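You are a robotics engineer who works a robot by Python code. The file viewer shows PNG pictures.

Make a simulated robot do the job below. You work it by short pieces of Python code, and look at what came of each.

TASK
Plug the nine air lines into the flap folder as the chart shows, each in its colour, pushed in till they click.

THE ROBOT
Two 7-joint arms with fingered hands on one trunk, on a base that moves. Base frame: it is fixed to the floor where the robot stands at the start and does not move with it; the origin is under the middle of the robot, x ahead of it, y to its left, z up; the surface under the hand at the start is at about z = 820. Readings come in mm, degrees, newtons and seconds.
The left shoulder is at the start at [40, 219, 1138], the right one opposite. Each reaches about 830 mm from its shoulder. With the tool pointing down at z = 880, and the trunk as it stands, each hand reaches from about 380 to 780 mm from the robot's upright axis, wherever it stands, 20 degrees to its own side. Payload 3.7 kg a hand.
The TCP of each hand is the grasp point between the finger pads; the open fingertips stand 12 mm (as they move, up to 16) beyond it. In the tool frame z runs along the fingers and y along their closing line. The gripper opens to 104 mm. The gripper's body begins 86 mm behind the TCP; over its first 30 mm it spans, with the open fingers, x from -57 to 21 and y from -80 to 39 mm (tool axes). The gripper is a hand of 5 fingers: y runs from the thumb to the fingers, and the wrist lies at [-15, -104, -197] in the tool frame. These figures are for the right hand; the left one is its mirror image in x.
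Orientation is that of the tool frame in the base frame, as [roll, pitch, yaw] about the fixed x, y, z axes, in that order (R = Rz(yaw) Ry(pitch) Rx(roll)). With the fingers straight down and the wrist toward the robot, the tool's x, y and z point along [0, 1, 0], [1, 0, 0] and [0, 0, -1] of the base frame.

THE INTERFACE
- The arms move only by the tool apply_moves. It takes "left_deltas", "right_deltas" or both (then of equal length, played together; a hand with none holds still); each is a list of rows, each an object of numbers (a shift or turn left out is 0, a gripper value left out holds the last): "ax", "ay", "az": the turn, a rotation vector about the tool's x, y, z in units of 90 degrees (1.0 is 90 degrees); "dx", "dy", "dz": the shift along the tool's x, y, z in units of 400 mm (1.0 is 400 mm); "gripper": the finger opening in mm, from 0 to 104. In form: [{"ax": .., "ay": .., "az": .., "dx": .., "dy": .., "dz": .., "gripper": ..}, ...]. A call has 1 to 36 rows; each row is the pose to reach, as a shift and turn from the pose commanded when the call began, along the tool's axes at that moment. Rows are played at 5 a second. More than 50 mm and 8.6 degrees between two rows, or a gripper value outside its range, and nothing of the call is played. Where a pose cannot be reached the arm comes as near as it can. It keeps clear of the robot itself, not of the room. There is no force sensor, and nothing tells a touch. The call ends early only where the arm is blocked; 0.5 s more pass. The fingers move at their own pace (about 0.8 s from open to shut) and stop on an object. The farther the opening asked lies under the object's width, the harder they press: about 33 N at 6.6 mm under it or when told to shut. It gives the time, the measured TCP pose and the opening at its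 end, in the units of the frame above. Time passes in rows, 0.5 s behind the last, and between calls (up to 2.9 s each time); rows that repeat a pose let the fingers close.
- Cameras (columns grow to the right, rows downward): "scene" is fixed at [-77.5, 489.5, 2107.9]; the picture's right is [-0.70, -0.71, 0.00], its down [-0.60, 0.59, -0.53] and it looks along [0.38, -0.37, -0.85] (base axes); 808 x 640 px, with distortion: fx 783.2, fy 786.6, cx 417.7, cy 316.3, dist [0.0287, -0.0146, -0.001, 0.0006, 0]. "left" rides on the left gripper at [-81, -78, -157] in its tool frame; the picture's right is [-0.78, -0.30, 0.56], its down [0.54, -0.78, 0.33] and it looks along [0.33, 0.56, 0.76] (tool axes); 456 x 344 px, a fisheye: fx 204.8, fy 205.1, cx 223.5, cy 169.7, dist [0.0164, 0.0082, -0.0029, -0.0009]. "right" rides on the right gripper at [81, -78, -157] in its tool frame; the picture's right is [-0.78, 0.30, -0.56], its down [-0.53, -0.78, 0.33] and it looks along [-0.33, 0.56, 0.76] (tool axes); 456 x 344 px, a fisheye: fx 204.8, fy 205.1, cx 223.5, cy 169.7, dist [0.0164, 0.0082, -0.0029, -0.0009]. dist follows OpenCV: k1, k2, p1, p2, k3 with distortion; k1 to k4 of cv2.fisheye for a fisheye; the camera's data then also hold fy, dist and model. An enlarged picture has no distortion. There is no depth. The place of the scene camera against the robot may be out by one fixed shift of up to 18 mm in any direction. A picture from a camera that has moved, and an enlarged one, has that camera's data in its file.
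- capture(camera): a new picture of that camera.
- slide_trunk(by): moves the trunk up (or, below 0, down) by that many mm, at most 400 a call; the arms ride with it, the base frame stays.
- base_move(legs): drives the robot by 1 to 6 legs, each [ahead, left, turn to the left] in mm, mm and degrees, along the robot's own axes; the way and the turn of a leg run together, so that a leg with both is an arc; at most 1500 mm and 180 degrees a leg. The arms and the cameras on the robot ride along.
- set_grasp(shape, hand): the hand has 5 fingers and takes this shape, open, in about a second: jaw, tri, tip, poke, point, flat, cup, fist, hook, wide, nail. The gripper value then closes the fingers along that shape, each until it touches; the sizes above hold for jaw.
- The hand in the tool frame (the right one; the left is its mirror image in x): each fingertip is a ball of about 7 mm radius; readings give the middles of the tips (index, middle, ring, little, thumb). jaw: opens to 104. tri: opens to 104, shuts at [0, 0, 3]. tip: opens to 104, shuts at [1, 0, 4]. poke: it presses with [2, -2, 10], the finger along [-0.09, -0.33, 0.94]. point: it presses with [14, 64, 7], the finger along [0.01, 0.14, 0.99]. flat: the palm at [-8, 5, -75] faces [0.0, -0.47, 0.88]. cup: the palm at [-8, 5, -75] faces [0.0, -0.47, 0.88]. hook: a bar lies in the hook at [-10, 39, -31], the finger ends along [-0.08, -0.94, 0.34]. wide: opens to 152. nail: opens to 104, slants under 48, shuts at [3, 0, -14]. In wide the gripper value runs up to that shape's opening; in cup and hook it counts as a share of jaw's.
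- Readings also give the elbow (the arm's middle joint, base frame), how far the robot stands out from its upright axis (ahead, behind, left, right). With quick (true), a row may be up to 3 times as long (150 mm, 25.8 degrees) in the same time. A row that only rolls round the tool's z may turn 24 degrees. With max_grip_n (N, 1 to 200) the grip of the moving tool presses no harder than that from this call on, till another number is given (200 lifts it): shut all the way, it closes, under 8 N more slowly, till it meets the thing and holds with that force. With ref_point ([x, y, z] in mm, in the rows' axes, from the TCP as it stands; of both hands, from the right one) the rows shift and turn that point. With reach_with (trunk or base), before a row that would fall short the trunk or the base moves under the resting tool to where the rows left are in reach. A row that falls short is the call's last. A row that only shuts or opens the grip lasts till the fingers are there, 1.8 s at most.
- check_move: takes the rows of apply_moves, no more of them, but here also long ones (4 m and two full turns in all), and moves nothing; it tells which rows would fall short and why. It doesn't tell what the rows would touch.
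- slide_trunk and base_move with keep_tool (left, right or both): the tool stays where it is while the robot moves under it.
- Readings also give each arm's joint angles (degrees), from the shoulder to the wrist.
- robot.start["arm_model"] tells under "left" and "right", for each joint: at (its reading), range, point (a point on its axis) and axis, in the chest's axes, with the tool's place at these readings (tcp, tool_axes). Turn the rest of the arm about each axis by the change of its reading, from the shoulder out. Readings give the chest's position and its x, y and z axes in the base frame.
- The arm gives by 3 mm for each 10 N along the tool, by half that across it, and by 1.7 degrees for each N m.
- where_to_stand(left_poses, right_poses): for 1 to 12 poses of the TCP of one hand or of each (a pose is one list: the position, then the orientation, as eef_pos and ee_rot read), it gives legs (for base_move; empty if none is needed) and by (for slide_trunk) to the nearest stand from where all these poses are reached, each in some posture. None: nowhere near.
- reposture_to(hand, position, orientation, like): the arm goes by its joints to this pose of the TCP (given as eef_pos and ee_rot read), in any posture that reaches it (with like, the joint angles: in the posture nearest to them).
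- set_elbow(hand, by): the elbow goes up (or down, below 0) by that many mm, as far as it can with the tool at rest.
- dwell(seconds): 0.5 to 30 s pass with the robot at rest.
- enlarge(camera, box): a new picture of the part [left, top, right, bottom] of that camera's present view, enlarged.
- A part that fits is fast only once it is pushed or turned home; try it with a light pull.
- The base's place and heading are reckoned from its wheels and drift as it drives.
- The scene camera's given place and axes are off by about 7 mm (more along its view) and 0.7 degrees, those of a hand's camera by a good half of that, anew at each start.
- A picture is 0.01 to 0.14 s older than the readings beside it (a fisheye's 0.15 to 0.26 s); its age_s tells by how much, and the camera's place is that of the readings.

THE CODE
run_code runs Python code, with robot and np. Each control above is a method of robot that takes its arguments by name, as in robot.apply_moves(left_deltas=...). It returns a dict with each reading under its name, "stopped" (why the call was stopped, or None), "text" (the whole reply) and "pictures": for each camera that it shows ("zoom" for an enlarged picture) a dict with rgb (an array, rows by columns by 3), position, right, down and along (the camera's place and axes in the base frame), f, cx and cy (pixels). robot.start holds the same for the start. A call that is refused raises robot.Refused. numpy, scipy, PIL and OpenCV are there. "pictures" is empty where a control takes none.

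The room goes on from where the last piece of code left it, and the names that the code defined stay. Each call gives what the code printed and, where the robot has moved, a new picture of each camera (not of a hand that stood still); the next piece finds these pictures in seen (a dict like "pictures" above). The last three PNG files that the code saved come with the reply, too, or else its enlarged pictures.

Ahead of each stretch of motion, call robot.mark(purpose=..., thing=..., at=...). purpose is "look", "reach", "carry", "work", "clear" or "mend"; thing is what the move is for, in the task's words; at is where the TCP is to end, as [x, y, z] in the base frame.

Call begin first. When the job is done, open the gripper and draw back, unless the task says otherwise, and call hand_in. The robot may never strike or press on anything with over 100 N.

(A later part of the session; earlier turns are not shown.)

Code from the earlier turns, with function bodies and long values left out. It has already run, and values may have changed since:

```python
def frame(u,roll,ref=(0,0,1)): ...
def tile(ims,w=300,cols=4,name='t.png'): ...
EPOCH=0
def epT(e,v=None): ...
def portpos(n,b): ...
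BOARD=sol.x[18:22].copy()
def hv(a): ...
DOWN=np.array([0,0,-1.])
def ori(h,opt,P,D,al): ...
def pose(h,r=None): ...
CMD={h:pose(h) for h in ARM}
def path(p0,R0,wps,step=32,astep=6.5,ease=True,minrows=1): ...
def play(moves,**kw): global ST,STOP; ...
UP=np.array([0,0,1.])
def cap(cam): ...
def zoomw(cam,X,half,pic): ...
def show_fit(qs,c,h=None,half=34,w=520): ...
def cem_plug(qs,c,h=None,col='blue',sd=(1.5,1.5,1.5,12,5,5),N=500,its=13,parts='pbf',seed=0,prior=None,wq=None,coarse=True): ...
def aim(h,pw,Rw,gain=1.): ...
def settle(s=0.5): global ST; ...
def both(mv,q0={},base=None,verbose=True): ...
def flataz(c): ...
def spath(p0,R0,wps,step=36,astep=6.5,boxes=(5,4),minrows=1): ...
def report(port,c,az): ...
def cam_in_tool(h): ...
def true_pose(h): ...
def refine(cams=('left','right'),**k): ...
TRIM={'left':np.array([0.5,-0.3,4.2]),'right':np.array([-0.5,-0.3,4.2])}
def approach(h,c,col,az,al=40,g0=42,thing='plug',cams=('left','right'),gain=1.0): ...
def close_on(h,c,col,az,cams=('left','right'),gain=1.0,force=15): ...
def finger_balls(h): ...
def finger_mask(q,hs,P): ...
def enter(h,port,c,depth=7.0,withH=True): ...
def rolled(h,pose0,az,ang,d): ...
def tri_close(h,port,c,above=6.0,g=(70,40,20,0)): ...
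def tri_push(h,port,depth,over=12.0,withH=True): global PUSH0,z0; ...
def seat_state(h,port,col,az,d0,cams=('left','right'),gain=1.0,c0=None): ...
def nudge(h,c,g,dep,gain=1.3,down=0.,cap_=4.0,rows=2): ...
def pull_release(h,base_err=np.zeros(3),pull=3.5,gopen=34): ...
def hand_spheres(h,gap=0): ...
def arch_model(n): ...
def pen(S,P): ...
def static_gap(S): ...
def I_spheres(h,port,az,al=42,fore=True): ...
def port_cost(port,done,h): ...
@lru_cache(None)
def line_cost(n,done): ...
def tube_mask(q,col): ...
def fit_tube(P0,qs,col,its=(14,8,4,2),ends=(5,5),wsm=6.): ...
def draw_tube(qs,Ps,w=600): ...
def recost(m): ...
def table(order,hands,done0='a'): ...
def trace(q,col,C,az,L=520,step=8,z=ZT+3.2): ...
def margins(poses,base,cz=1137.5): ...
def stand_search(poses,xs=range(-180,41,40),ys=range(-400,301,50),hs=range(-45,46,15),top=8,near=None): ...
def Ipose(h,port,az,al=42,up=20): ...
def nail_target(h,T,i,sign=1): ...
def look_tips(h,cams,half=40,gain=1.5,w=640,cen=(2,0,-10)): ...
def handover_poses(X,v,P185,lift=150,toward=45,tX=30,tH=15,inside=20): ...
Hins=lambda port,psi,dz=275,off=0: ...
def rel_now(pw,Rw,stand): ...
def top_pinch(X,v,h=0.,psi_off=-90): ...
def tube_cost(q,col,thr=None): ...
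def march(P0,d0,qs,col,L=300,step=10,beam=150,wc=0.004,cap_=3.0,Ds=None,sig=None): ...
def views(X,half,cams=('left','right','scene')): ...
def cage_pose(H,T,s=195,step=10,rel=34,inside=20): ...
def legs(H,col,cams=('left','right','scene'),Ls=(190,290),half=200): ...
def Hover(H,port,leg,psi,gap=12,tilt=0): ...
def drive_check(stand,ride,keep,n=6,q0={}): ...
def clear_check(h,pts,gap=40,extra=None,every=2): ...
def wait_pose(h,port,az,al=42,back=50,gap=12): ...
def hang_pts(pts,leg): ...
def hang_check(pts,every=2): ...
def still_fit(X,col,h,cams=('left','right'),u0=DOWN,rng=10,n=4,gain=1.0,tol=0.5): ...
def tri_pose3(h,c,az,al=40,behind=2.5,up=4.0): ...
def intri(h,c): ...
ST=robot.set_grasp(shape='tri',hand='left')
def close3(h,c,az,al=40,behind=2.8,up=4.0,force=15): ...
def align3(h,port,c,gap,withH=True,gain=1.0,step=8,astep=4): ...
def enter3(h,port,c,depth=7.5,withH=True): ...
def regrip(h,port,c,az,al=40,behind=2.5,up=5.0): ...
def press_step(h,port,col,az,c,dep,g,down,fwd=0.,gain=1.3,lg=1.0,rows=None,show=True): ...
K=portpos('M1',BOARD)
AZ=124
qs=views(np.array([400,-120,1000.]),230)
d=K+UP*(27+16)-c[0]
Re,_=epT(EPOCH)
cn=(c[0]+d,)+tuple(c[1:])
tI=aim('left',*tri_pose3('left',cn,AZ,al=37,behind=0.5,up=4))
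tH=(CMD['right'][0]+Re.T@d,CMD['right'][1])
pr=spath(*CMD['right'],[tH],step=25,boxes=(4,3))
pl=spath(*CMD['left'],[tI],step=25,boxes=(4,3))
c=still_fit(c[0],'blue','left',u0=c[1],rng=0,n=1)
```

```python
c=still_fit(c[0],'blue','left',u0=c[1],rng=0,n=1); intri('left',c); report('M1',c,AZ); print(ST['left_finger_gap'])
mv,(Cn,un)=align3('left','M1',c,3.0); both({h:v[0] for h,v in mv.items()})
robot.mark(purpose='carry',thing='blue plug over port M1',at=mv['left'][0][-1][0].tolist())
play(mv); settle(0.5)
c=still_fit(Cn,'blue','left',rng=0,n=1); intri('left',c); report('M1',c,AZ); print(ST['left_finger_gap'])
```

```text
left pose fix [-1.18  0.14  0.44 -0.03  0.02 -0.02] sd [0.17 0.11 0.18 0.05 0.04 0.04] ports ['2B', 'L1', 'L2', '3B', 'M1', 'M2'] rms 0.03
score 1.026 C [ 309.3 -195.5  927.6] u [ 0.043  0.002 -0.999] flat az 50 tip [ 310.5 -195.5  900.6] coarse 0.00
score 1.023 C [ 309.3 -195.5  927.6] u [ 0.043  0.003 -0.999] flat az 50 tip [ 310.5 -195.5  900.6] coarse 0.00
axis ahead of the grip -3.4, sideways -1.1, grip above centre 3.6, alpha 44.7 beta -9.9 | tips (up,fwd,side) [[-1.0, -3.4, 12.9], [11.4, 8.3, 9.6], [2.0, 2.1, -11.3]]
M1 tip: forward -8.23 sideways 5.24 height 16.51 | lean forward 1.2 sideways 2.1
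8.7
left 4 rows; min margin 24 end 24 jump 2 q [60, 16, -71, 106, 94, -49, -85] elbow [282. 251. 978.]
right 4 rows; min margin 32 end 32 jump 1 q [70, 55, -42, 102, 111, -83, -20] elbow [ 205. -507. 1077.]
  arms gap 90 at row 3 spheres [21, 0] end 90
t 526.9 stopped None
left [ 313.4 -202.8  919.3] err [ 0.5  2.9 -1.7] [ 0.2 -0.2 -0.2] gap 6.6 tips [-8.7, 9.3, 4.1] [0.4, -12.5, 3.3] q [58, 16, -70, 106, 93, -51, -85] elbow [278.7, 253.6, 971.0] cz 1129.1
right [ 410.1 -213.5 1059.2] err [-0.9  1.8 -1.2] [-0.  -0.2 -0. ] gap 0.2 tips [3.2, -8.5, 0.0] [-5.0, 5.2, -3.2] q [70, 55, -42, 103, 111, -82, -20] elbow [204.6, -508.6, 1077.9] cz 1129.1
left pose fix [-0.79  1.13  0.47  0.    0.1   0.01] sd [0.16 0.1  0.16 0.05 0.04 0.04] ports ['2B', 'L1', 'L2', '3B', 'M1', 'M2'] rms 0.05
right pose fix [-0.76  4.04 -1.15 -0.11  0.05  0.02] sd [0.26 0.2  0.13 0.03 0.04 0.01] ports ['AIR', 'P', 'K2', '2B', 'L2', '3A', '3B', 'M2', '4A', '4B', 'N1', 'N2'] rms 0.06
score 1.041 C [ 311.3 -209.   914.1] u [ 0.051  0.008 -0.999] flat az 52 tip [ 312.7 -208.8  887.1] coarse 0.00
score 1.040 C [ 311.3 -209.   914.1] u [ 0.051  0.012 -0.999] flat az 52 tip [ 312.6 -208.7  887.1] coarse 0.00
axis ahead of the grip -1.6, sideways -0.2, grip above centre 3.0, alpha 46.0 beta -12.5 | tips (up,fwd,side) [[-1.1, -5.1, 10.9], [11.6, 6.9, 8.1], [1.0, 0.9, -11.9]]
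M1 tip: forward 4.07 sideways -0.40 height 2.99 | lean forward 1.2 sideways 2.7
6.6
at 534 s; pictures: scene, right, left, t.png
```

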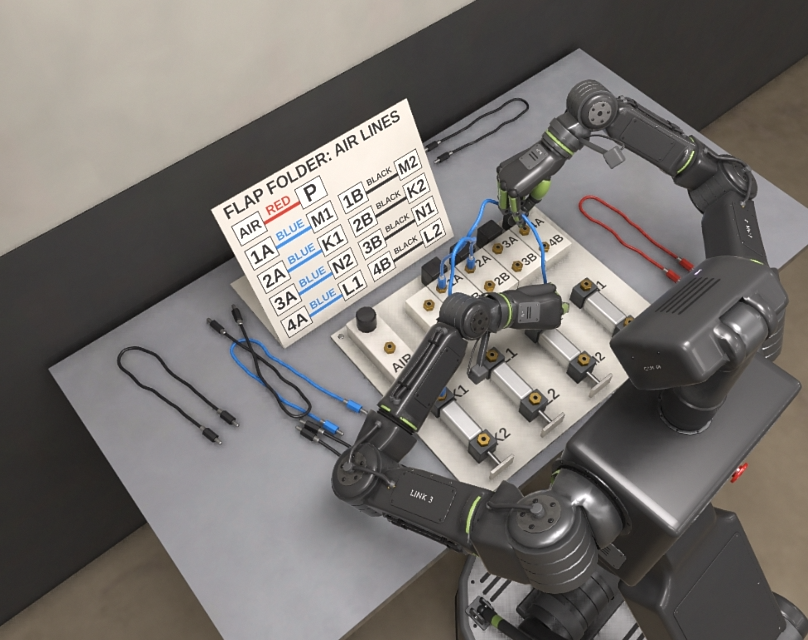

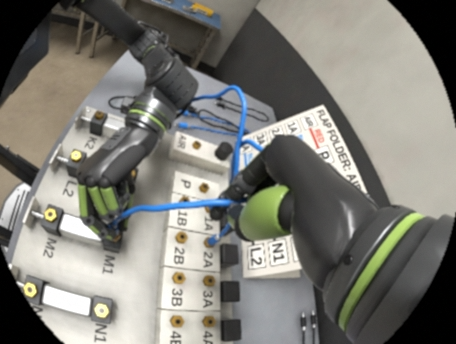

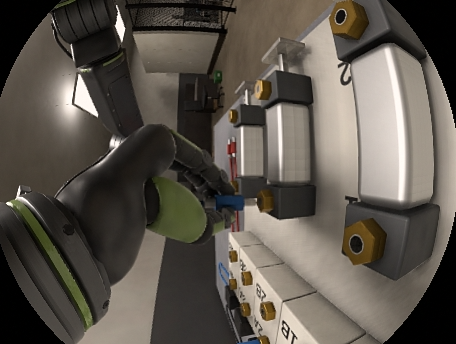

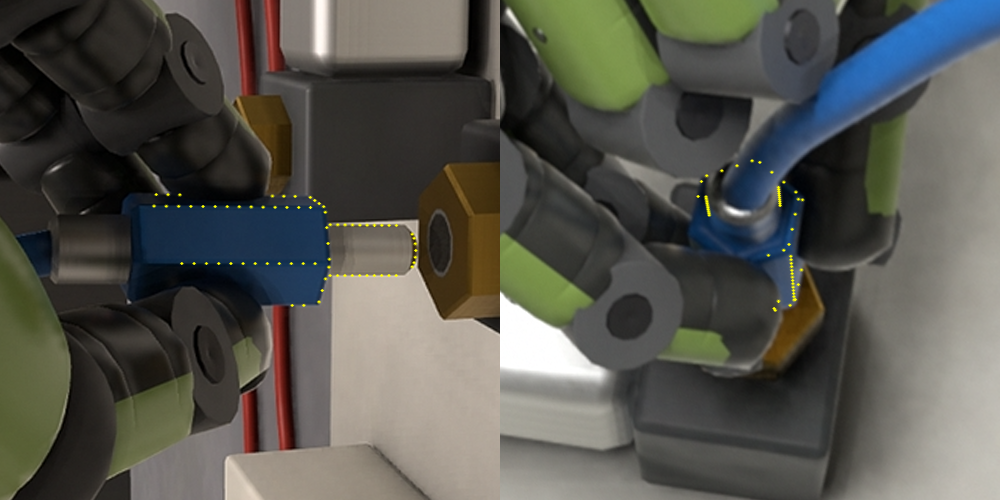

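```python
c=still_fit(c[0],'blue','left',u0=c[1],rng=0,n=1); intri('left',c); report('M1',c,AZ)
mv,(Cn,un)=align3('left','M1',c,2.0); play(mv); settle(0.5)
c=still_fit(Cn,'blue','left',rng=0,n=1); intri('left',c); report('M1',c,AZ); print(ST['left_finger_gap'])
```

```text
left pose fix [-0.66  1.16  0.4  -0.03  0.12 -0.01] sd [0.16 0.1  0.16 0.05 0.04 0.04] ports ['2B', 'L1', 'L2', '3B', 'M1', 'M2'] rms 0.02
right pose fix [-0.79  4.07 -1.16 -0.12  0.05  0.02] sd [0.26 0.2  0.13 0.03 0.04 0.01] ports ['AIR', 'P', 'K2', '2B', 'L2', '3A', '3B', 'M2', '4A', '4B', 'N1', 'N2'] rms 0.05
score 1.083 C [ 310.2 -206.1  914.9] u [ 0.039 -0.016 -0.999] flat az 51 tip [ 311.2 -206.5  887.9] coarse 0.00
score 1.082 C [ 310.2 -206.1  914.9] u [ 0.04  -0.018 -0.999] flat az 51 tip [ 311.3 -206.6  887.9] coarse 0.00
axis ahead of the grip -3.3, sideways -1.0, grip above centre 2.6, alpha 46.8 beta -11.2 | tips (up,fwd,side) [[-1.6, -3.5, 11.6], [10.9, 8.7, 9.2], [0.8, 2.6, -11.1]]
M1 tip: forward 1.38 sideways -0.29 height 3.78 | lean forward 2.0 sideways 1.3
t 535.2 stopped None
left [ 316.4 -201.9  917.4] err [ 2.8  3.1 -1.8] [-0.  -0.4 -0.1] gap 6.6 tips [-8.9, 8.2, 3.7] [1.1, -12.7, 1.9] q [59, 16, -70, 105, 96, -51, -85] elbow [280.2, 249.0, 977.1] cz 1131.5
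right [ 412.6 -213.5 1056.1] err [ 0.2  1.3 -2.5] [-0.1 -0.2 -0. ] gap 0.2 tips [3.2, -8.5, 0.0] [-5.0, 5.2, -3.2] q [70, 55, -43, 103, 111, -82, -20] elbow [205.1, -508.3, 1079.0] cz 1131.5
left pose fix [-0.36  0.25 -0.33  0.03  0.08  0.07] sd [0.17 0.11 0.17 0.05 0.04 0.04] ports ['2B', 'L1', 'L2', '3B', 'M2'] rms 0.04
right pose fix [-0.74  2.21  0.4   0.02  0.08 -0.02] sd [0.26 0.19 0.13 0.03 0.04 0.01] ports ['AIR', 'P', 'K2', '2B', 'L2', '3A', '3B', 'M2', '4A', '4B', 'N1', 'N2'] rms 0.05
score 1.039 C [ 310.9 -205.4  913.6] u [ 0.059 -0.043 -0.997] flat az 49 tip [ 312.5 -206.5  886.7] coarse 0.00
score 1.039 C [ 310.9 -205.4  913.6] u [ 0.059 -0.043 -0.997] flat az 49 tip [ 312.5 -206.5  886.7] coarse 0.00
axis ahead of the grip -3.7, sideways -0.7, grip above centre 2.8, alpha 50.6 beta -12.7 | tips (up,fwd,side) [[-1.9, -4.8, 10.0], [10.9, 9.9, 7.7], [2.6, 3.7, -11.2]]
M1 tip: forward 2.07 sideways 0.77 height 2.60 | lean forward 3.9 sideways 1.4
6.0
at 536 s; pictures: scene, t.png
```

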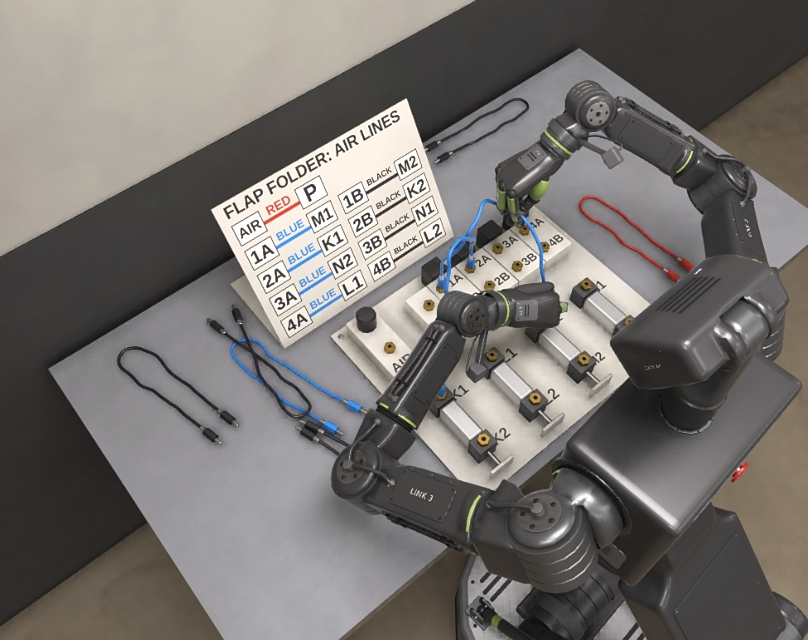

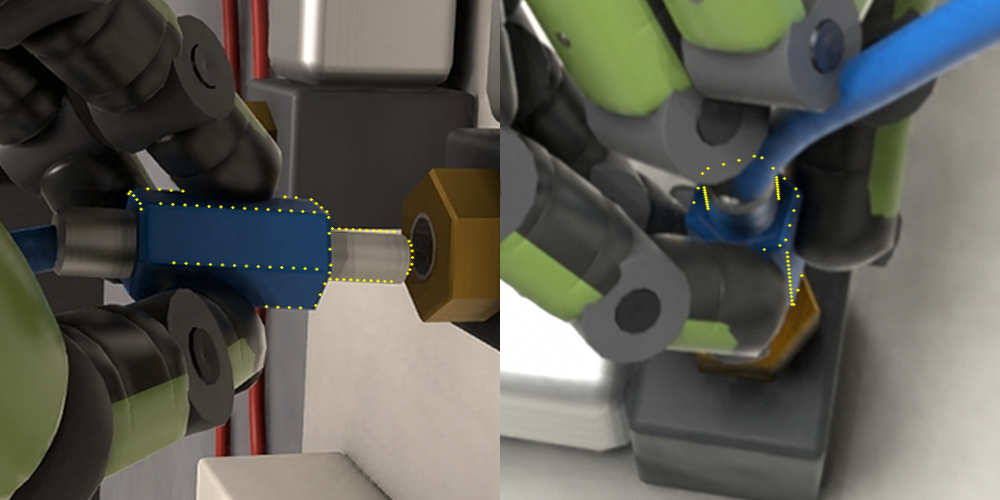

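```python
c=still_fit(c[0],'blue','left',u0=c[1],rng=0,n=1); report('M1',c,AZ)
BE=pose('left')[0]-CMD['left'][0]
enter3('left','M1',c); settle(0.5)
c,dep,g,ims=seat_state('left','M1','blue',AZ,7); intri('left',c); tile(ims,500,2); print('lag',(pose('left')[0]-CMD['left'][0]-BE).round(1))
```

```text
left pose fix [-0.35  0.23 -0.35  0.03  0.08  0.06] sd [0.17 0.1  0.16 0.05 0.04 0.04] ports ['2B', 'L1', 'L2', '3B', 'M2'] rms 0.02
score 1.037 C [ 310.9 -205.3  913. ] u [ 0.055 -0.045 -0.997] flat az 47 tip [ 312.3 -206.5  886.1] coarse 0.00
score 1.036 C [ 310.9 -205.2  913. ] u [ 0.055 -0.044 -0.998] flat az 46 tip [ 312.3 -206.4  886.1] coarse 0.00
M1 tip: forward 1.94 sideways 0.64 height 1.97 | lean forward 3.9 sideways 1.2
t 537.7 stopped None
left [ 314.8 -203.   909.4] err [ 1.1  2.1 -0.4] [-0.2 -0.3 -0.1] gap 4.5 tips [-10.2, 9.1, 5.0] [2.1, -12.0, 2.3] q [58, 16, -70, 104, 96, -51, -87] elbow [275.7, 252.7, 970.8] cz 1131.5
right [ 412.6 -214.3 1048.9] err [ 0.1  0.7 -0.3] [-0.  -0.2 -0. ] gap 0.2 tips [3.2, -8.5, 0.0] [-5.0, 5.2, -3.2] q [68, 55, -43, 103, 110, -81, -21] elbow [202.1, -508.1, 1073.0] cz 1131.5
left pose fix [-0.48  1.02 -0.74 -0.04 -0.01  0.07] sd [0.17 0.1  0.16 0.05 0.04 0.04] ports ['2B', 'L1', 'L2', '3B', 'M2'] rms 0.03
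right pose fix [-0.78  4.2  -0.55 -0.04  0.04  0.01] sd [0.25 0.18 0.12 0.03 0.04 0.01] ports ['AIR', 'P', '1B', 'K2', '2B', 'L2', '3A', '3B', 'M2', '4A', '4B', 'N1', 'N2'] rms 0.05
M1 depth 5.5 lean fwd 1.9 side 1.6 flat az 46 score 0.94 | grip fwd 3.0 side -1.5 up 24.0 | t 538.2 [[-9.2, 8.3, 5.1], [9.0, 7.2, 3.5], [2.1, -12.0, 2.3]]
axis ahead of the grip -4.0, sideways -0.6, grip above centre 2.4, alpha 48.5 beta -13.0 | tips (up,fwd,side) [[-2.6, -2.7, 10.6], [10.1, 9.9, 6.6], [2.2, 3.9, -11.3]]
lag [-2.  -1.2  1. ]
at 538 s; pictures: scene, right, left, t.png
```

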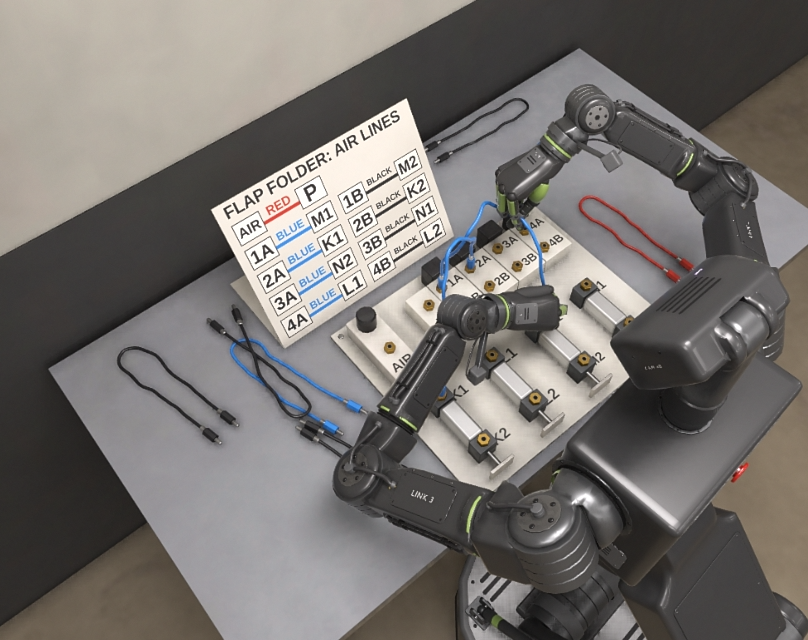

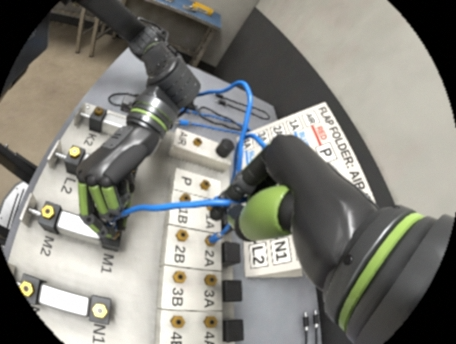

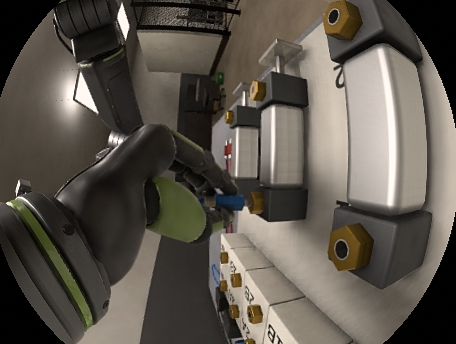

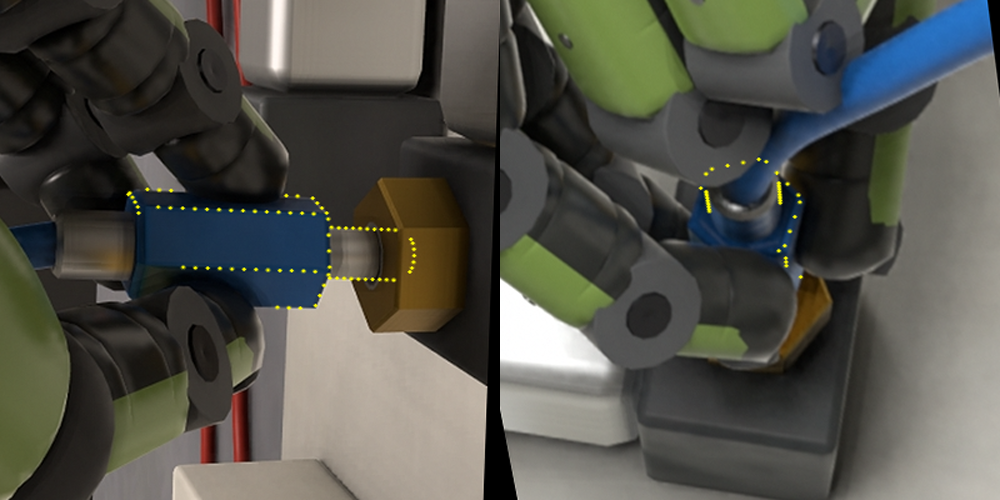

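```python
def regrip(h,port,az,al=40,behind=1.1,height=23.8,pre=0.):
    """open a little, go to the pressing pose, stay open"""
    K=portpos(port,BOARD); R=ori(h,'A',DOWN,-hv(az),al); t=aim(h,K+UP*height+behind*hv(az)-R@TRIM[h],R); pc,Rc=CMD[h]
    pts=([(pc-UP*pre,Rc)] if pre else [])+[(pc-UP*pre,Rc)]; g=([None] if pre else [])+[26]
    pts+=path(pts[-1][0],Rc,[t],step=6,astep=7,ease=False); g+=[26]*(len(pts)-len(g))
    robot.mark(purpose='work',thing='pressing grip on the plug in '+port,at=t[0].tolist())
    play({h:(pts,g)}); settle(0.5)
def firm(h,port,az,behind=1.1,height=23.8,side=-0.4):
    global BE
    K=portpos(port,BOARD); pt,Rt=true_pose(h); Re,_=epT(EPOCH); S=np.cross(UP,-hv(az))*(1 if h=='left' else -1)
    d=K+UP*height+behind*hv(az)+side*S-(pt+Rt@TRIM[h]); print('centring',d.round(1)); BE=pose(h)[0]-CMD[h][0]
    t=(CMD[h][0]+Re.T@d,CMD[h][1]); pts=[t]*(3 if np.linalg.norm(d)>1.5 else 2)
    play({h:(pts,([None,20,0])[-len(pts):])},max_grip_n=200); settle(0.5)
regrip('left','M1',AZ,pre=3.0)
c,dep,g,ims=seat_state('left','M1','blue',AZ,7); intri('left',c); tile(ims,500,2)
```

```text
t 540.4 stopped None
left [ 313.2 -198.2  906.2] err [ 1.2  2.7 -3. ] [ 0.  -0.1 -0.1] gap 25.6 tips [-7.7, 19.4, 4.4] [-0.1, -21.5, 3.9] q [59, 18, -74, 112, 81, -48, -82] elbow [280.2, 262.9, 982.1] cz 1131.4
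left pose fix [-1.49  1.53 -0.16 -0.   -0.01  0.03] sd [0.21 0.14 0.24 0.08 0.04 0.05] ports ['2B', 'L1', 'M2'] rms 0.04
right pose fix [-0.73  4.33 -0.44 -0.06  0.04  0.01] sd [0.24 0.18 0.12 0.03 0.04 0.01] ports ['AIR', 'P', '1B', 'K2', '2B', 'L1', 'L2', '3A', '3B', 'M2', '4A', '4B', 'N1', 'N2'] rms 0.06
M1 depth 6.2 lean fwd -0.4 side -4.3 flat az 47 score 0.78 | grip fwd 1.3 side 0.8 up 21.8 | t 541.0 [[-7.7, 19.4, 4.4], [8.1, 19.4, 3.4], [-0.1, -21.5, 3.9]]
axis ahead of the grip -1.0, sideways -1.3, grip above centre 1.0, alpha 39.8 beta 4.2 | tips (up,fwd,side) [[-6.9, -4.1, 20.5], [5.9, 5.3, 21.4], [2.3, 0.4, -19.8]]
at 548 s; pictures: scene, left, t.png
```

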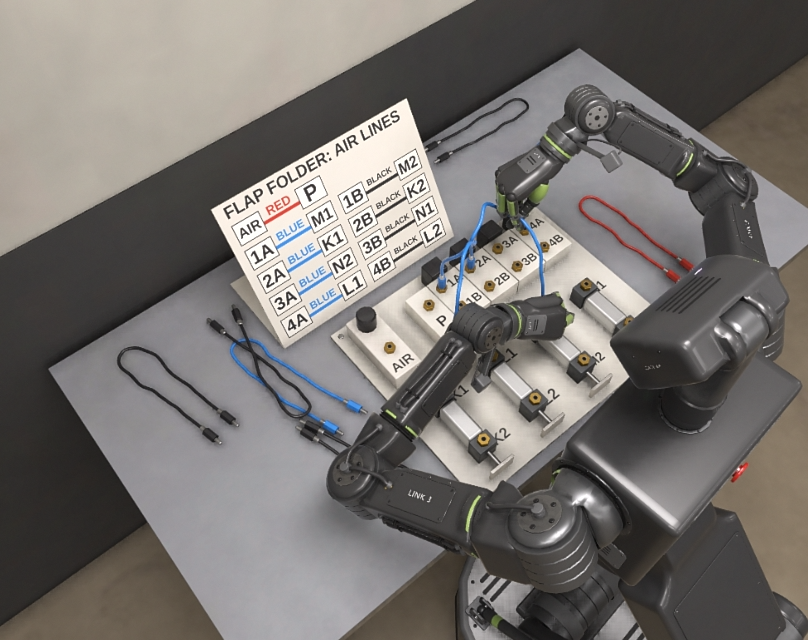

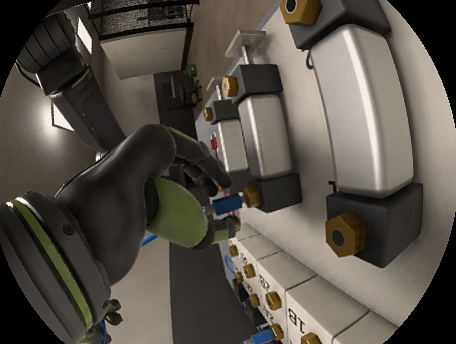

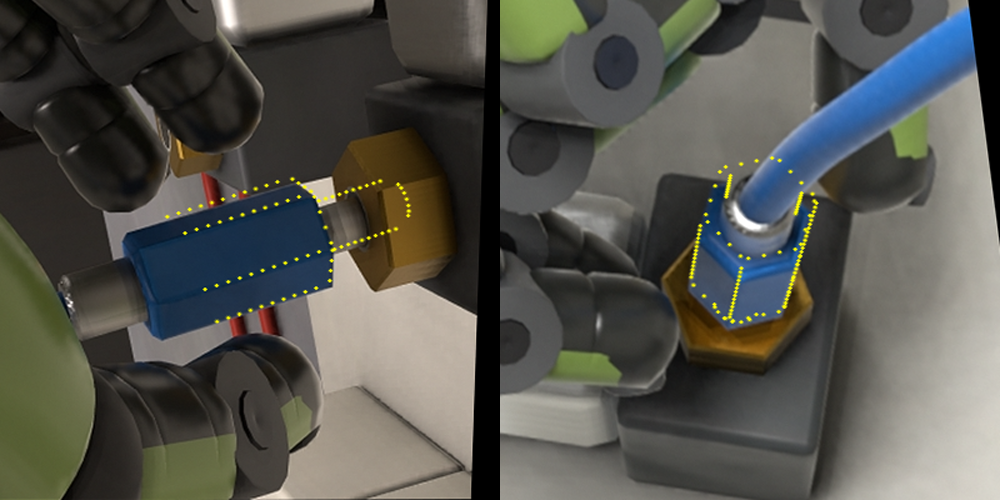

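```python
firm('left','M1',AZ,behind=1.3,height=24.6)
c,dep,g,ims=seat_state('left','M1','blue',AZ,6.5); intri('left',c); tile(ims,500,2); print(pose('left')[0]-CMD['left'][0]-BE)
```

```text
centring [-2.4  1.5  2.8]
t 552.6 stopped None
left [ 310.2 -196.5  910.5] err [ 0.6  2.8 -1.5] [ 0.1 -0.2  0. ] gap 10.3 tips [-8.8, 6.4, 0.7] [-1.3, -6.2, -0.3] q [59, 18, -74, 112, 81, -48, -81] elbow [282.2, 261.8, 980.4] cz 1131.2
left pose fix [ 0.08  1.87 -1.08  0.11  0.05  0.02] sd [0.25 0.16 0.18 0.08 0.09 0.07] ports ['L1', 'L2', 'M2'] rms 0.06
right pose fix [ 0.15  4.33  0.26 -0.09  0.06  0.01] sd [0.24 0.18 0.12 0.03 0.04 0.01] ports ['AIR', 'P', '1B', 'K2', '2B', 'L1', 'L2', '3A', '3B', 'M2', '4A', '4B', 'N1', 'N2'] rms 0.04
M1 depth 4.8 lean fwd -7.3 side 1.7 flat az 0 score 0.95 | grip fwd -2.8 side -1.7 up 26.8 | t 553.1 [[-8.0, 2.0, 1.5], [14.4, 10.1, 3.1], [-1.3, -5.4, 1.6]]
axis ahead of the grip 6.4, sideways -0.5, grip above centre 4.1, alpha 32.5 beta -1.7 | tips (up,fwd,side) [[-1.6, -13.2, 2.9], [16.7, 0.2, 10.5], [3.8, -9.5, -4.6]]
[-0.15364643  1.76604381  0.00374826]
at 553 s; pictures: scene, left, t.png
```

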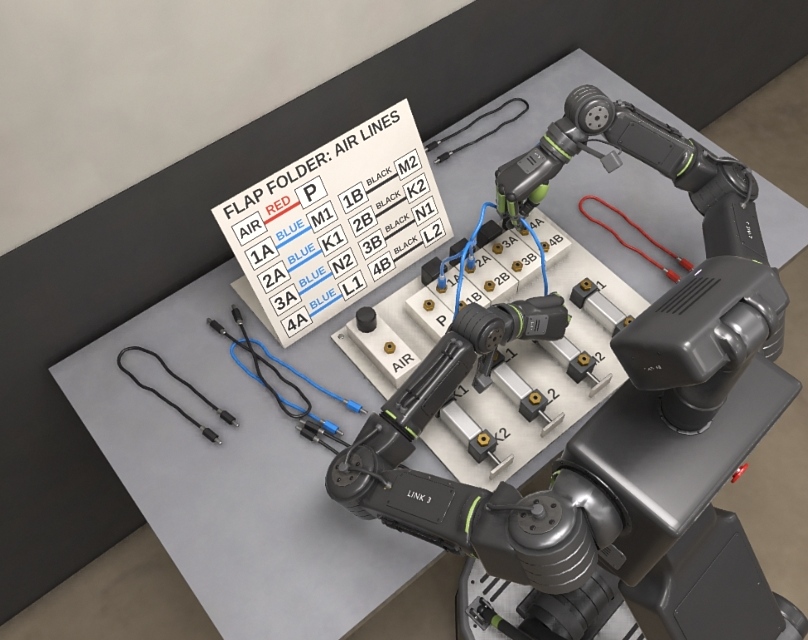

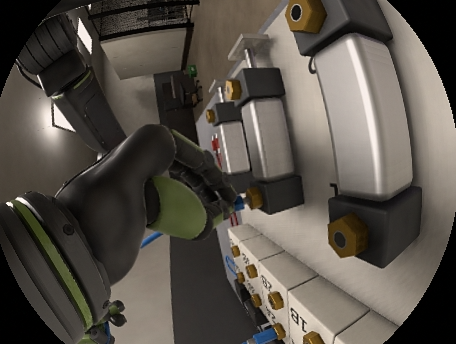

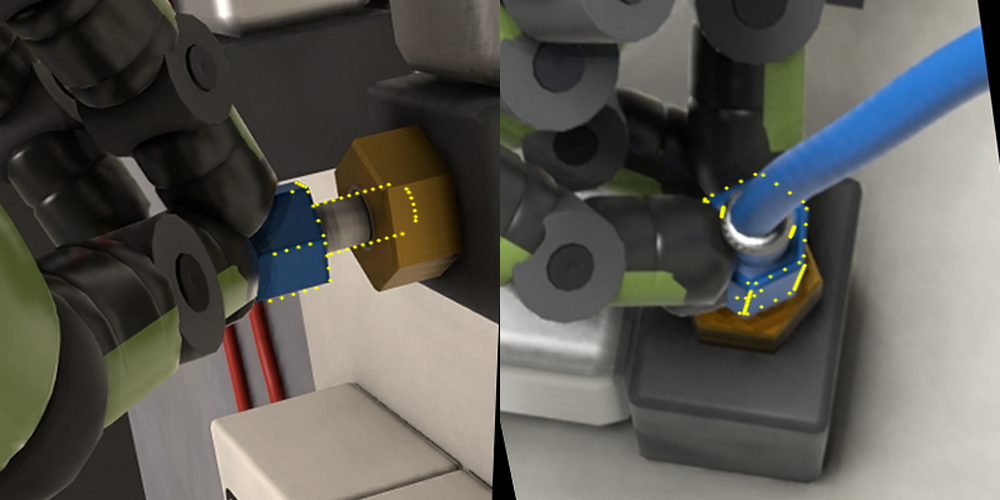

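```python
pc,Rc=CMD['left']; t=(pc-UP*2.5-hv(AZ)*0.5,Rc)
robot.mark(purpose='mend',thing='grip on the plug in M1',at=t[0].tolist())
play({'left':([(pc,Rc),t,t],[26,26,26])}); settle(0.5)
def seat_state(h,port,col,az,d0,cams=('left','right'),gain=1.0,c0=None):
    K=portpos(port,BOARD); refine(cams)
    pri=lambda Cc,Rr:0.03*(((Cc+(27-d0*0.55)*Rr[:,:,0])[:,:2]-K[:2])**2).sum(1)/0.6**2
    qs=[zoomw(c,K+UP*(27-d0),34,cap(c))[1] for c in cams]; qs=[q for q in qs if q is not None]
    if gain!=1:
        for q in qs: q['rgb']=np.clip(q['rgb'].astype(float)*gain,0,255).astype(np.uint8)
    st=[(ro,d,DOWN) for ro,d in((0,d0),(20,d0-2),(40,min(d0+2,13.9)))]
    if d0<10: st+=[(ro,d0,DOWN+0.09*hv(a)) for ro,a in((0,az),(30,az),(15,az+180),(45,az+90),(30,az-90))]
    res=[cem_plug(qs,(K-UP*d*0.55-u/np.linalg.norm(u)*(27-d*0.45),)+frame(u/np.linalg.norm(u),np.radians(ro),(1,0,0)),h,col,seed=i,sd=(2,.8,.8,12,3,3),prior=pri) for i,(ro,d,u) in enumerate(st)]
    res.sort(key=lambda r:-r[1]); c,s,_=res[0]; D=-hv(az); S=np.cross(UP,D); dep=-(c[0]+27*c[1]-K)[2]
    pt,Rt=true_pose(h); g=pt+Rt@TRIM[h]-K
    print('%s depth %.1f lean fwd %.1f side %.1f flat az %.0f score %.2f | grip fwd %.1f side %.1f up %.1f | t %.1f'%(port,dep,np.degrees(c[1]@D),np.degrees(c[1]@S),flataz(c),s,g@D,g@S,g[2],ST['time']))
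    return c,dep,g,show_fit(qs,c,h,w=400)
c,dep,g,ims=seat_state('left','M1','blue',AZ,5); intri('left',c); tile(ims,500,2)
```

```text
t 554.9 stopped None
left [ 311.9 -196.5  907.2] err [ 2.   3.3 -2.3] [-0.2 -0.1 -0. ] gap 27.2 tips [-8.8, 19.5, 3.5] [0.4, -20.8, 3.3] q [59, 18, -74, 112, 81, -48, -82] elbow [278.0, 263.4, 978.8] cz 1131.2
left pose fix [-0.42  0.57  0.64 -0.    0.03  0.01] sd [0.17 0.11 0.16 0.06 0.04 0.04] ports ['2B', 'L1', 'L2', 'M2'] rms 0.01
right pose fix [-0.86  2.89  0.12 -0.1   0.02  0.06] sd [0.24 0.18 0.12 0.03 0.04 0.01] ports ['AIR', 'P', '1B', 'K2', '2B', 'L1', 'L2', '3A', '3B', 'M2', '4A', '4B', 'N1', 'N2'] rms 0.07
M1 depth 7.1 lean fwd -4.5 side -3.4 flat az 56 score 1.02 | grip fwd -2.2 side -0.8 up 21.7 | t 555.4
axis ahead of the grip 4.3, sideways -2.2, grip above centre 1.4, alpha 35.6 beta 3.3 | tips (up,fwd,side) [[-6.9, -10.2, 21.5], [6.7, 0.5, 22.5], [3.1, -5.0, -18.3]]
at 563 s; pictures: scene, left, t.png
```

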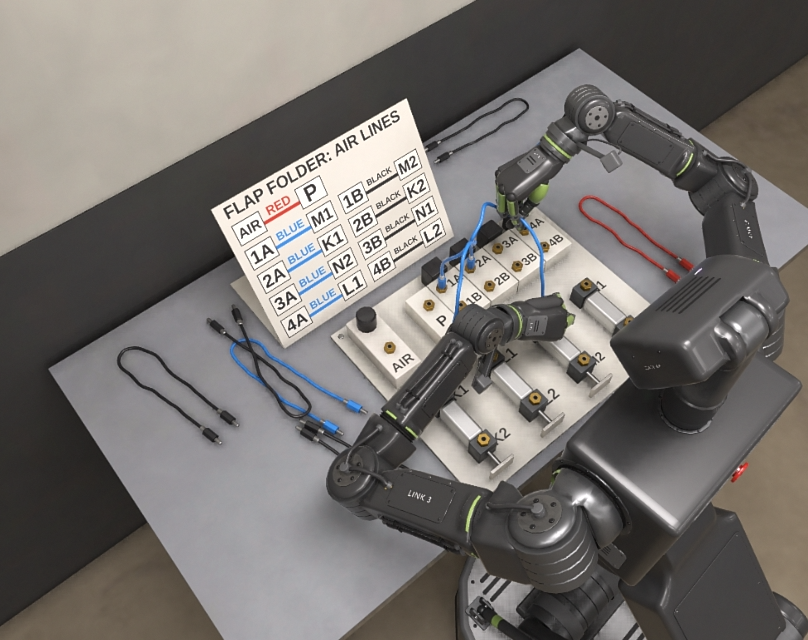

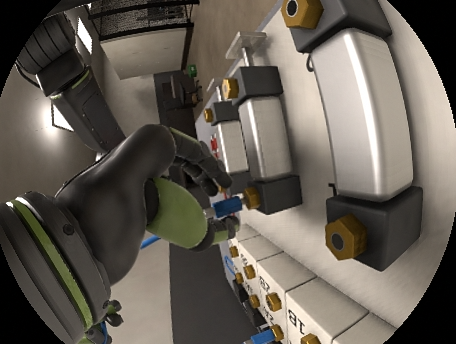

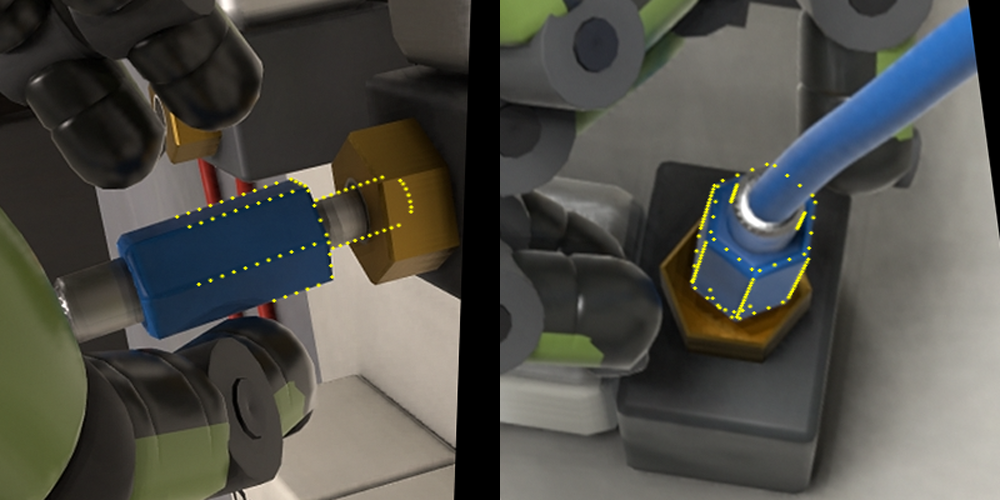

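```python
firm('left','M1',AZ,behind=0.3,height=22.2,side=-0.2)
c,dep,g,ims=seat_state('left','M1','blue',AZ,7); intri('left',c); tile(ims,500,2); print(pose('left')[0]-CMD['left'][0]-BE)
```

```text
centring [ 1.6 -1.3  0.5]
t 568.1 stopped None
left [ 312.6 -198.   907.8] err [ 1.2  3.  -2.2] [ 0.  -0.2  0. ] gap 10.0 tips [-7.1, 7.1, 1.6] [-2.6, -4.7, -0.5] q [59, 18, -74, 112, 81, -48, -82] elbow [278.3, 260.9, 980.4] cz 1131.7
left pose fix [ 0.79  1.57 -0.68  0.03 -0.15  0.07] sd [0.18 0.11 0.17 0.06 0.04 0.04] ports ['2B', 'L1', 'L2', 'M2'] rms 0.03
right pose fix [-0.55  1.37  0.37  0.05  0.03  0.06] sd [0.24 0.18 0.12 0.03 0.04 0.01] ports ['AIR', 'P', '1B', 'K2', '2B', 'L1', 'L2', '3A', '3B', 'M2', '4A', '4B', 'N1', 'N2'] rms 0.04
M1 depth 6.9 lean fwd -7.4 side 0.7 flat az 10 score 1.05 | grip fwd -2.2 side 0.3 up 23.8 | t 568.6
axis ahead of the grip 5.8, sideways 0.6, grip above centre 3.2, alpha 32.7 beta -0.7 | tips (up,fwd,side) [[-1.7, -11.8, 4.4], [13.1, -0.2, 8.9], [3.1, -11.4, -5.0]]
[-2.9600752   0.85640774  2.26117672]
at 569 s; pictures: scene, left, t.png
```

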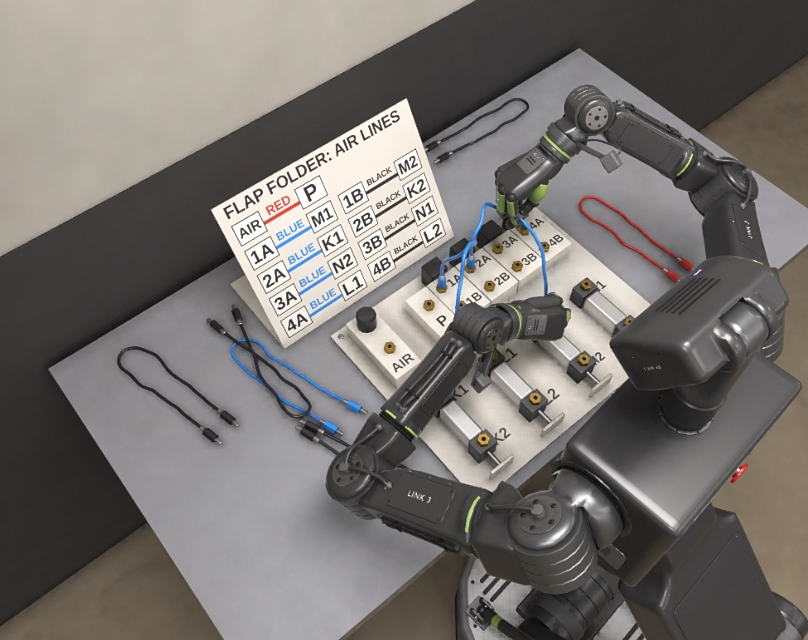

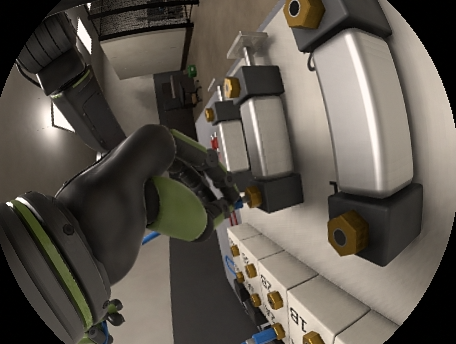

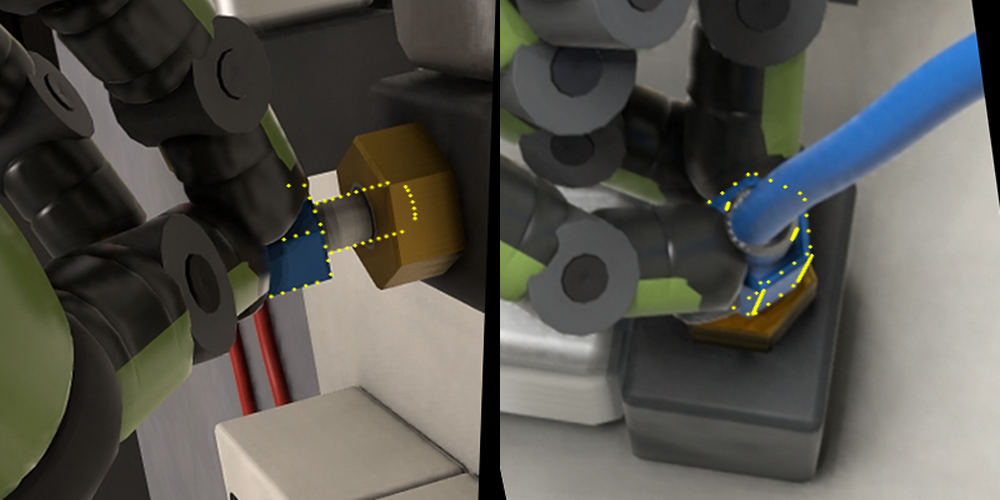

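```python
pc,Rc=CMD['left']; t=(pc-hv(AZ)*1.8,Rc)
play({'left':([(pc,Rc),t,t],[24,24,24])}); settle(0.5)
c,dep,g,ims=seat_state('left','M1','blue',AZ,7); intri('left',c); tile(ims,500,2)
```

```text
t 570.1 stopped None
left [ 313.5 -201.2  908. ] err [ 1.1  1.3 -2. ] [ 0.  -0.1 -0.1] gap 23.5 tips [-10.0, 18.7, 4.1] [-0.5, -20.5, 2.9] q [59, 17, -74, 111, 81, -48, -82] elbow [280.0, 261.6, 979.6] cz 1130.8
left pose fix [-1.57  0.99 -2.2   0.01 -0.   -0.01] sd [0.21 0.14 0.25 0.08 0.04 0.05] ports ['2B', 'L1', 'M2'] rms 0.04
right pose fix [-0.38  3.59  0.58  0.    0.01 -0.03] sd [0.24 0.18 0.12 0.03 0.04 0.01] ports ['AIR', 'P', '1B', 'K2', '2B', 'L1', 'L2', '3A', '3B', 'M2', '4A', '4B', 'N1', 'N2'] rms 0.05
M1 depth 6.9 lean fwd -5.2 side -2.8 flat az 6 score 1.10 | grip fwd 2.2 side -1.0 up 23.6 | t 570.7
axis ahead of the grip 0.3, sideways -2.3, grip above centre 3.4, alpha 35.0 beta 2.8 | tips (up,fwd,side) [[-6.0, -6.4, 20.9], [10.1, 4.5, 22.6], [4.3, -1.9, -17.8]]
at 579 s; pictures: scene, left, t.png
```

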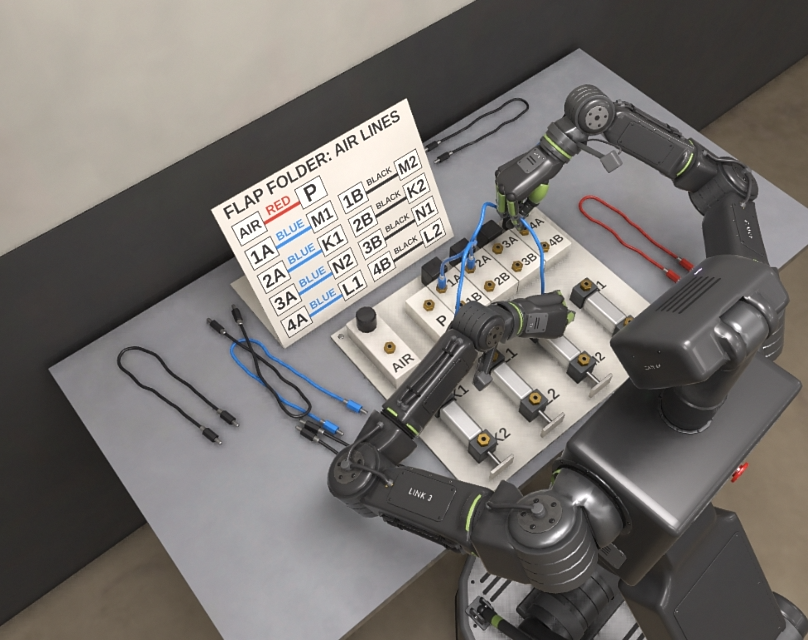

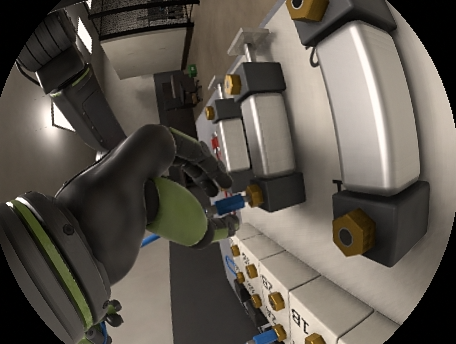

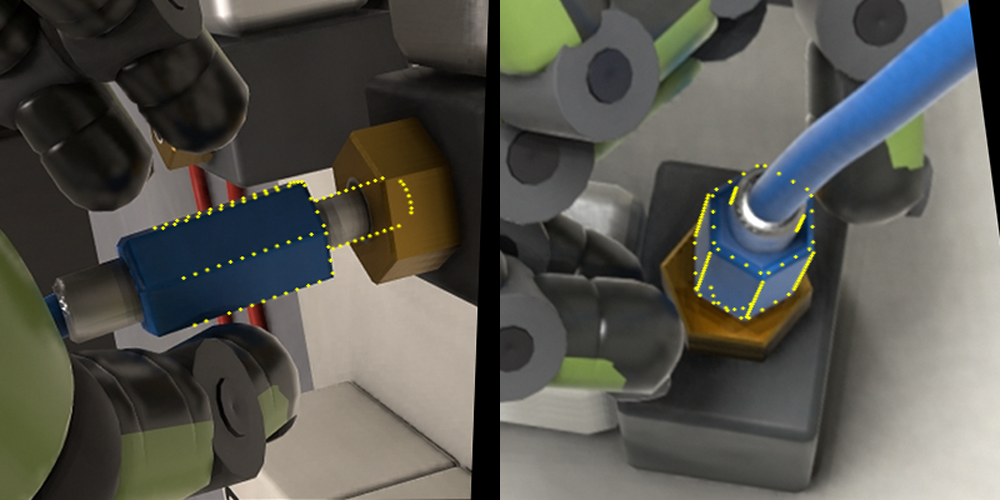

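```python
BE=pose('left')[0]-CMD['left'][0]
play({'left':([CMD['left']],0)},max_grip_n=7); settle(0.5)
c,dep,g,ims=seat_state('left','M1','blue',AZ,7); intri('left',c); tile(ims,500,2); print(pose('left')[0]-CMD['left'][0]-BE)
```

```text
t 583.9 stopped None
left [ 313.6 -200.9  908. ] err [ 1.2  1.6 -2. ] [ 0.  -0.1 -0.1] gap 9.2 tips [-8.8, 10.2, 4.1] [0.2, -14.9, 2.8] q [59, 17, -74, 111, 81, -48, -82] elbow [278.3, 258.0, 979.9] cz 1130.8
left pose fix [-1.58  1.08 -2.13  0.04  0.03 -0.02] sd [0.21 0.14 0.25 0.08 0.04 0.05] ports ['2B', 'L1', 'M2'] rms 0.03
M1 depth 6.6 lean fwd -3.8 side -3.2 flat az 8 score 1.08 | grip fwd 2.0 side -0.9 up 23.4 | t 584.4
axis ahead of the grip -0.1, sideways -2.5, grip above centre 3.0, alpha 36.5 beta 3.1 | tips (up,fwd,side) [[-4.6, -5.1, 12.8], [9.2, 5.0, 12.4], [4.4, -1.2, -12.0]]
[-0.1  0.1 -0.2]
at 584 s; pictures: scene, left, t.png
```

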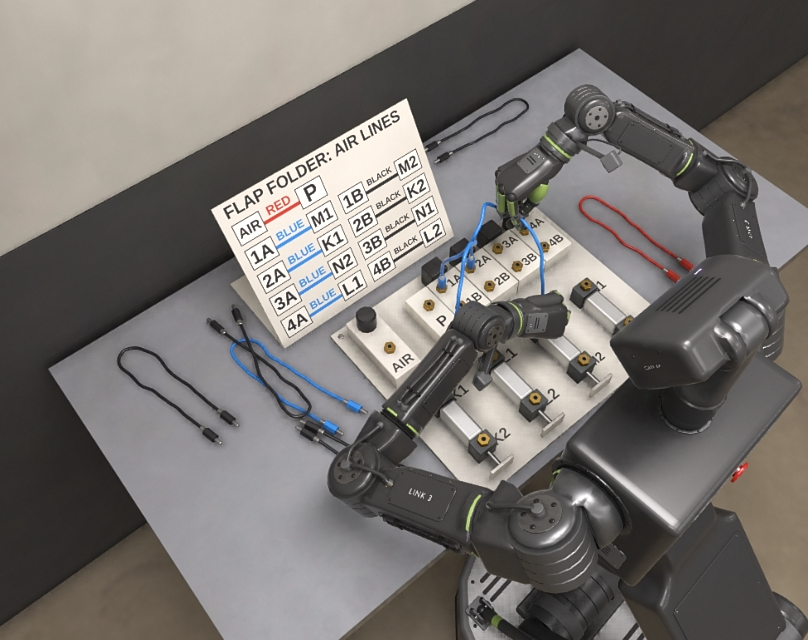

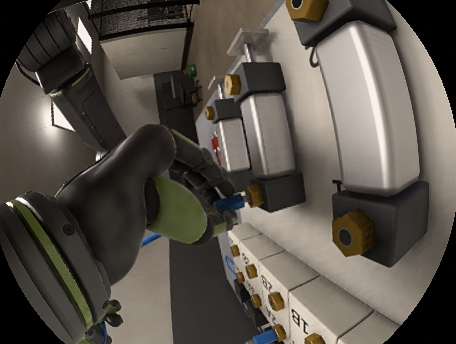

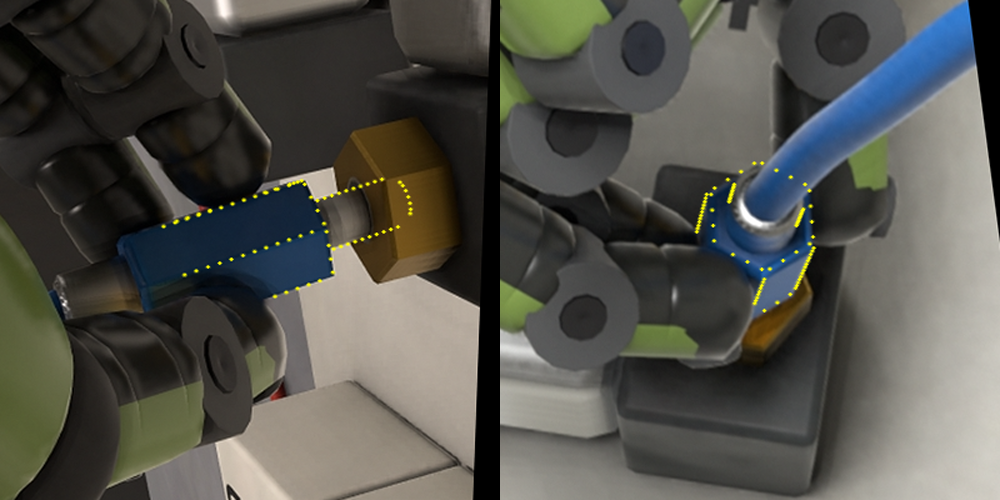

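```python
pts=nudge('left',c,g,dep,0.85,1.0,rows=2)
robot.mark(purpose='work',thing='press the plug home in M1',at=pts[-1][0].tolist())
play({'left':(pts,0)},max_grip_n=20); settle(0.5)
c,dep,g,ims=seat_state('left','M1','blue',AZ,7); intri('left',c); tile(ims,500,2); print(pose('left')[0]-CMD['left'][0]-BE)
```

```text
nudge [-1.9  0.5  0. ] down 1.0
t 585.3 stopped None
left [ 312.  -201.3  908.9] err [ 1.5  0.7 -0.1] [-0.2 -0.2  0. ] gap 6.4 tips [-10.3, 7.9, 3.1] [0.5, -13.6, 3.4] q [59, 18, -74, 112, 80, -48, -82] elbow [277.0, 256.9, 980.6] cz 1130.9
left pose fix [-1.02  0.8  -1.22  0.03  0.1   0.1 ] sd [0.21 0.14 0.25 0.08 0.04 0.05] ports ['2B', 'L1', 'M2'] rms 0.04
right pose fix [-0.48  3.42  0.58  0.01  0.   -0.03] sd [0.24 0.18 0.12 0.03 0.04 0.01] ports ['AIR', 'P', '1B', 'K2', '2B', 'L1', 'L2', '3A', '3B', 'M2', '4A', '4B', 'N1', 'N2'] rms 0.05
M1 depth 5.5 lean fwd -1.0 side 1.9 flat az 3 score 0.92 | grip fwd 1.3 side -2.0 up 24.6 | t 585.9
axis ahead of the grip -0.4, sideways -1.8, grip above centre 3.2, alpha 39.0 beta -2.0 | tips (up,fwd,side) [[-4.2, -7.2, 10.3], [9.0, 3.5, 11.4], [3.2, -0.2, -11.5]]
[ 0.11377135 -0.72231561  1.7       ]
at 587 s; pictures: scene, t.png
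```

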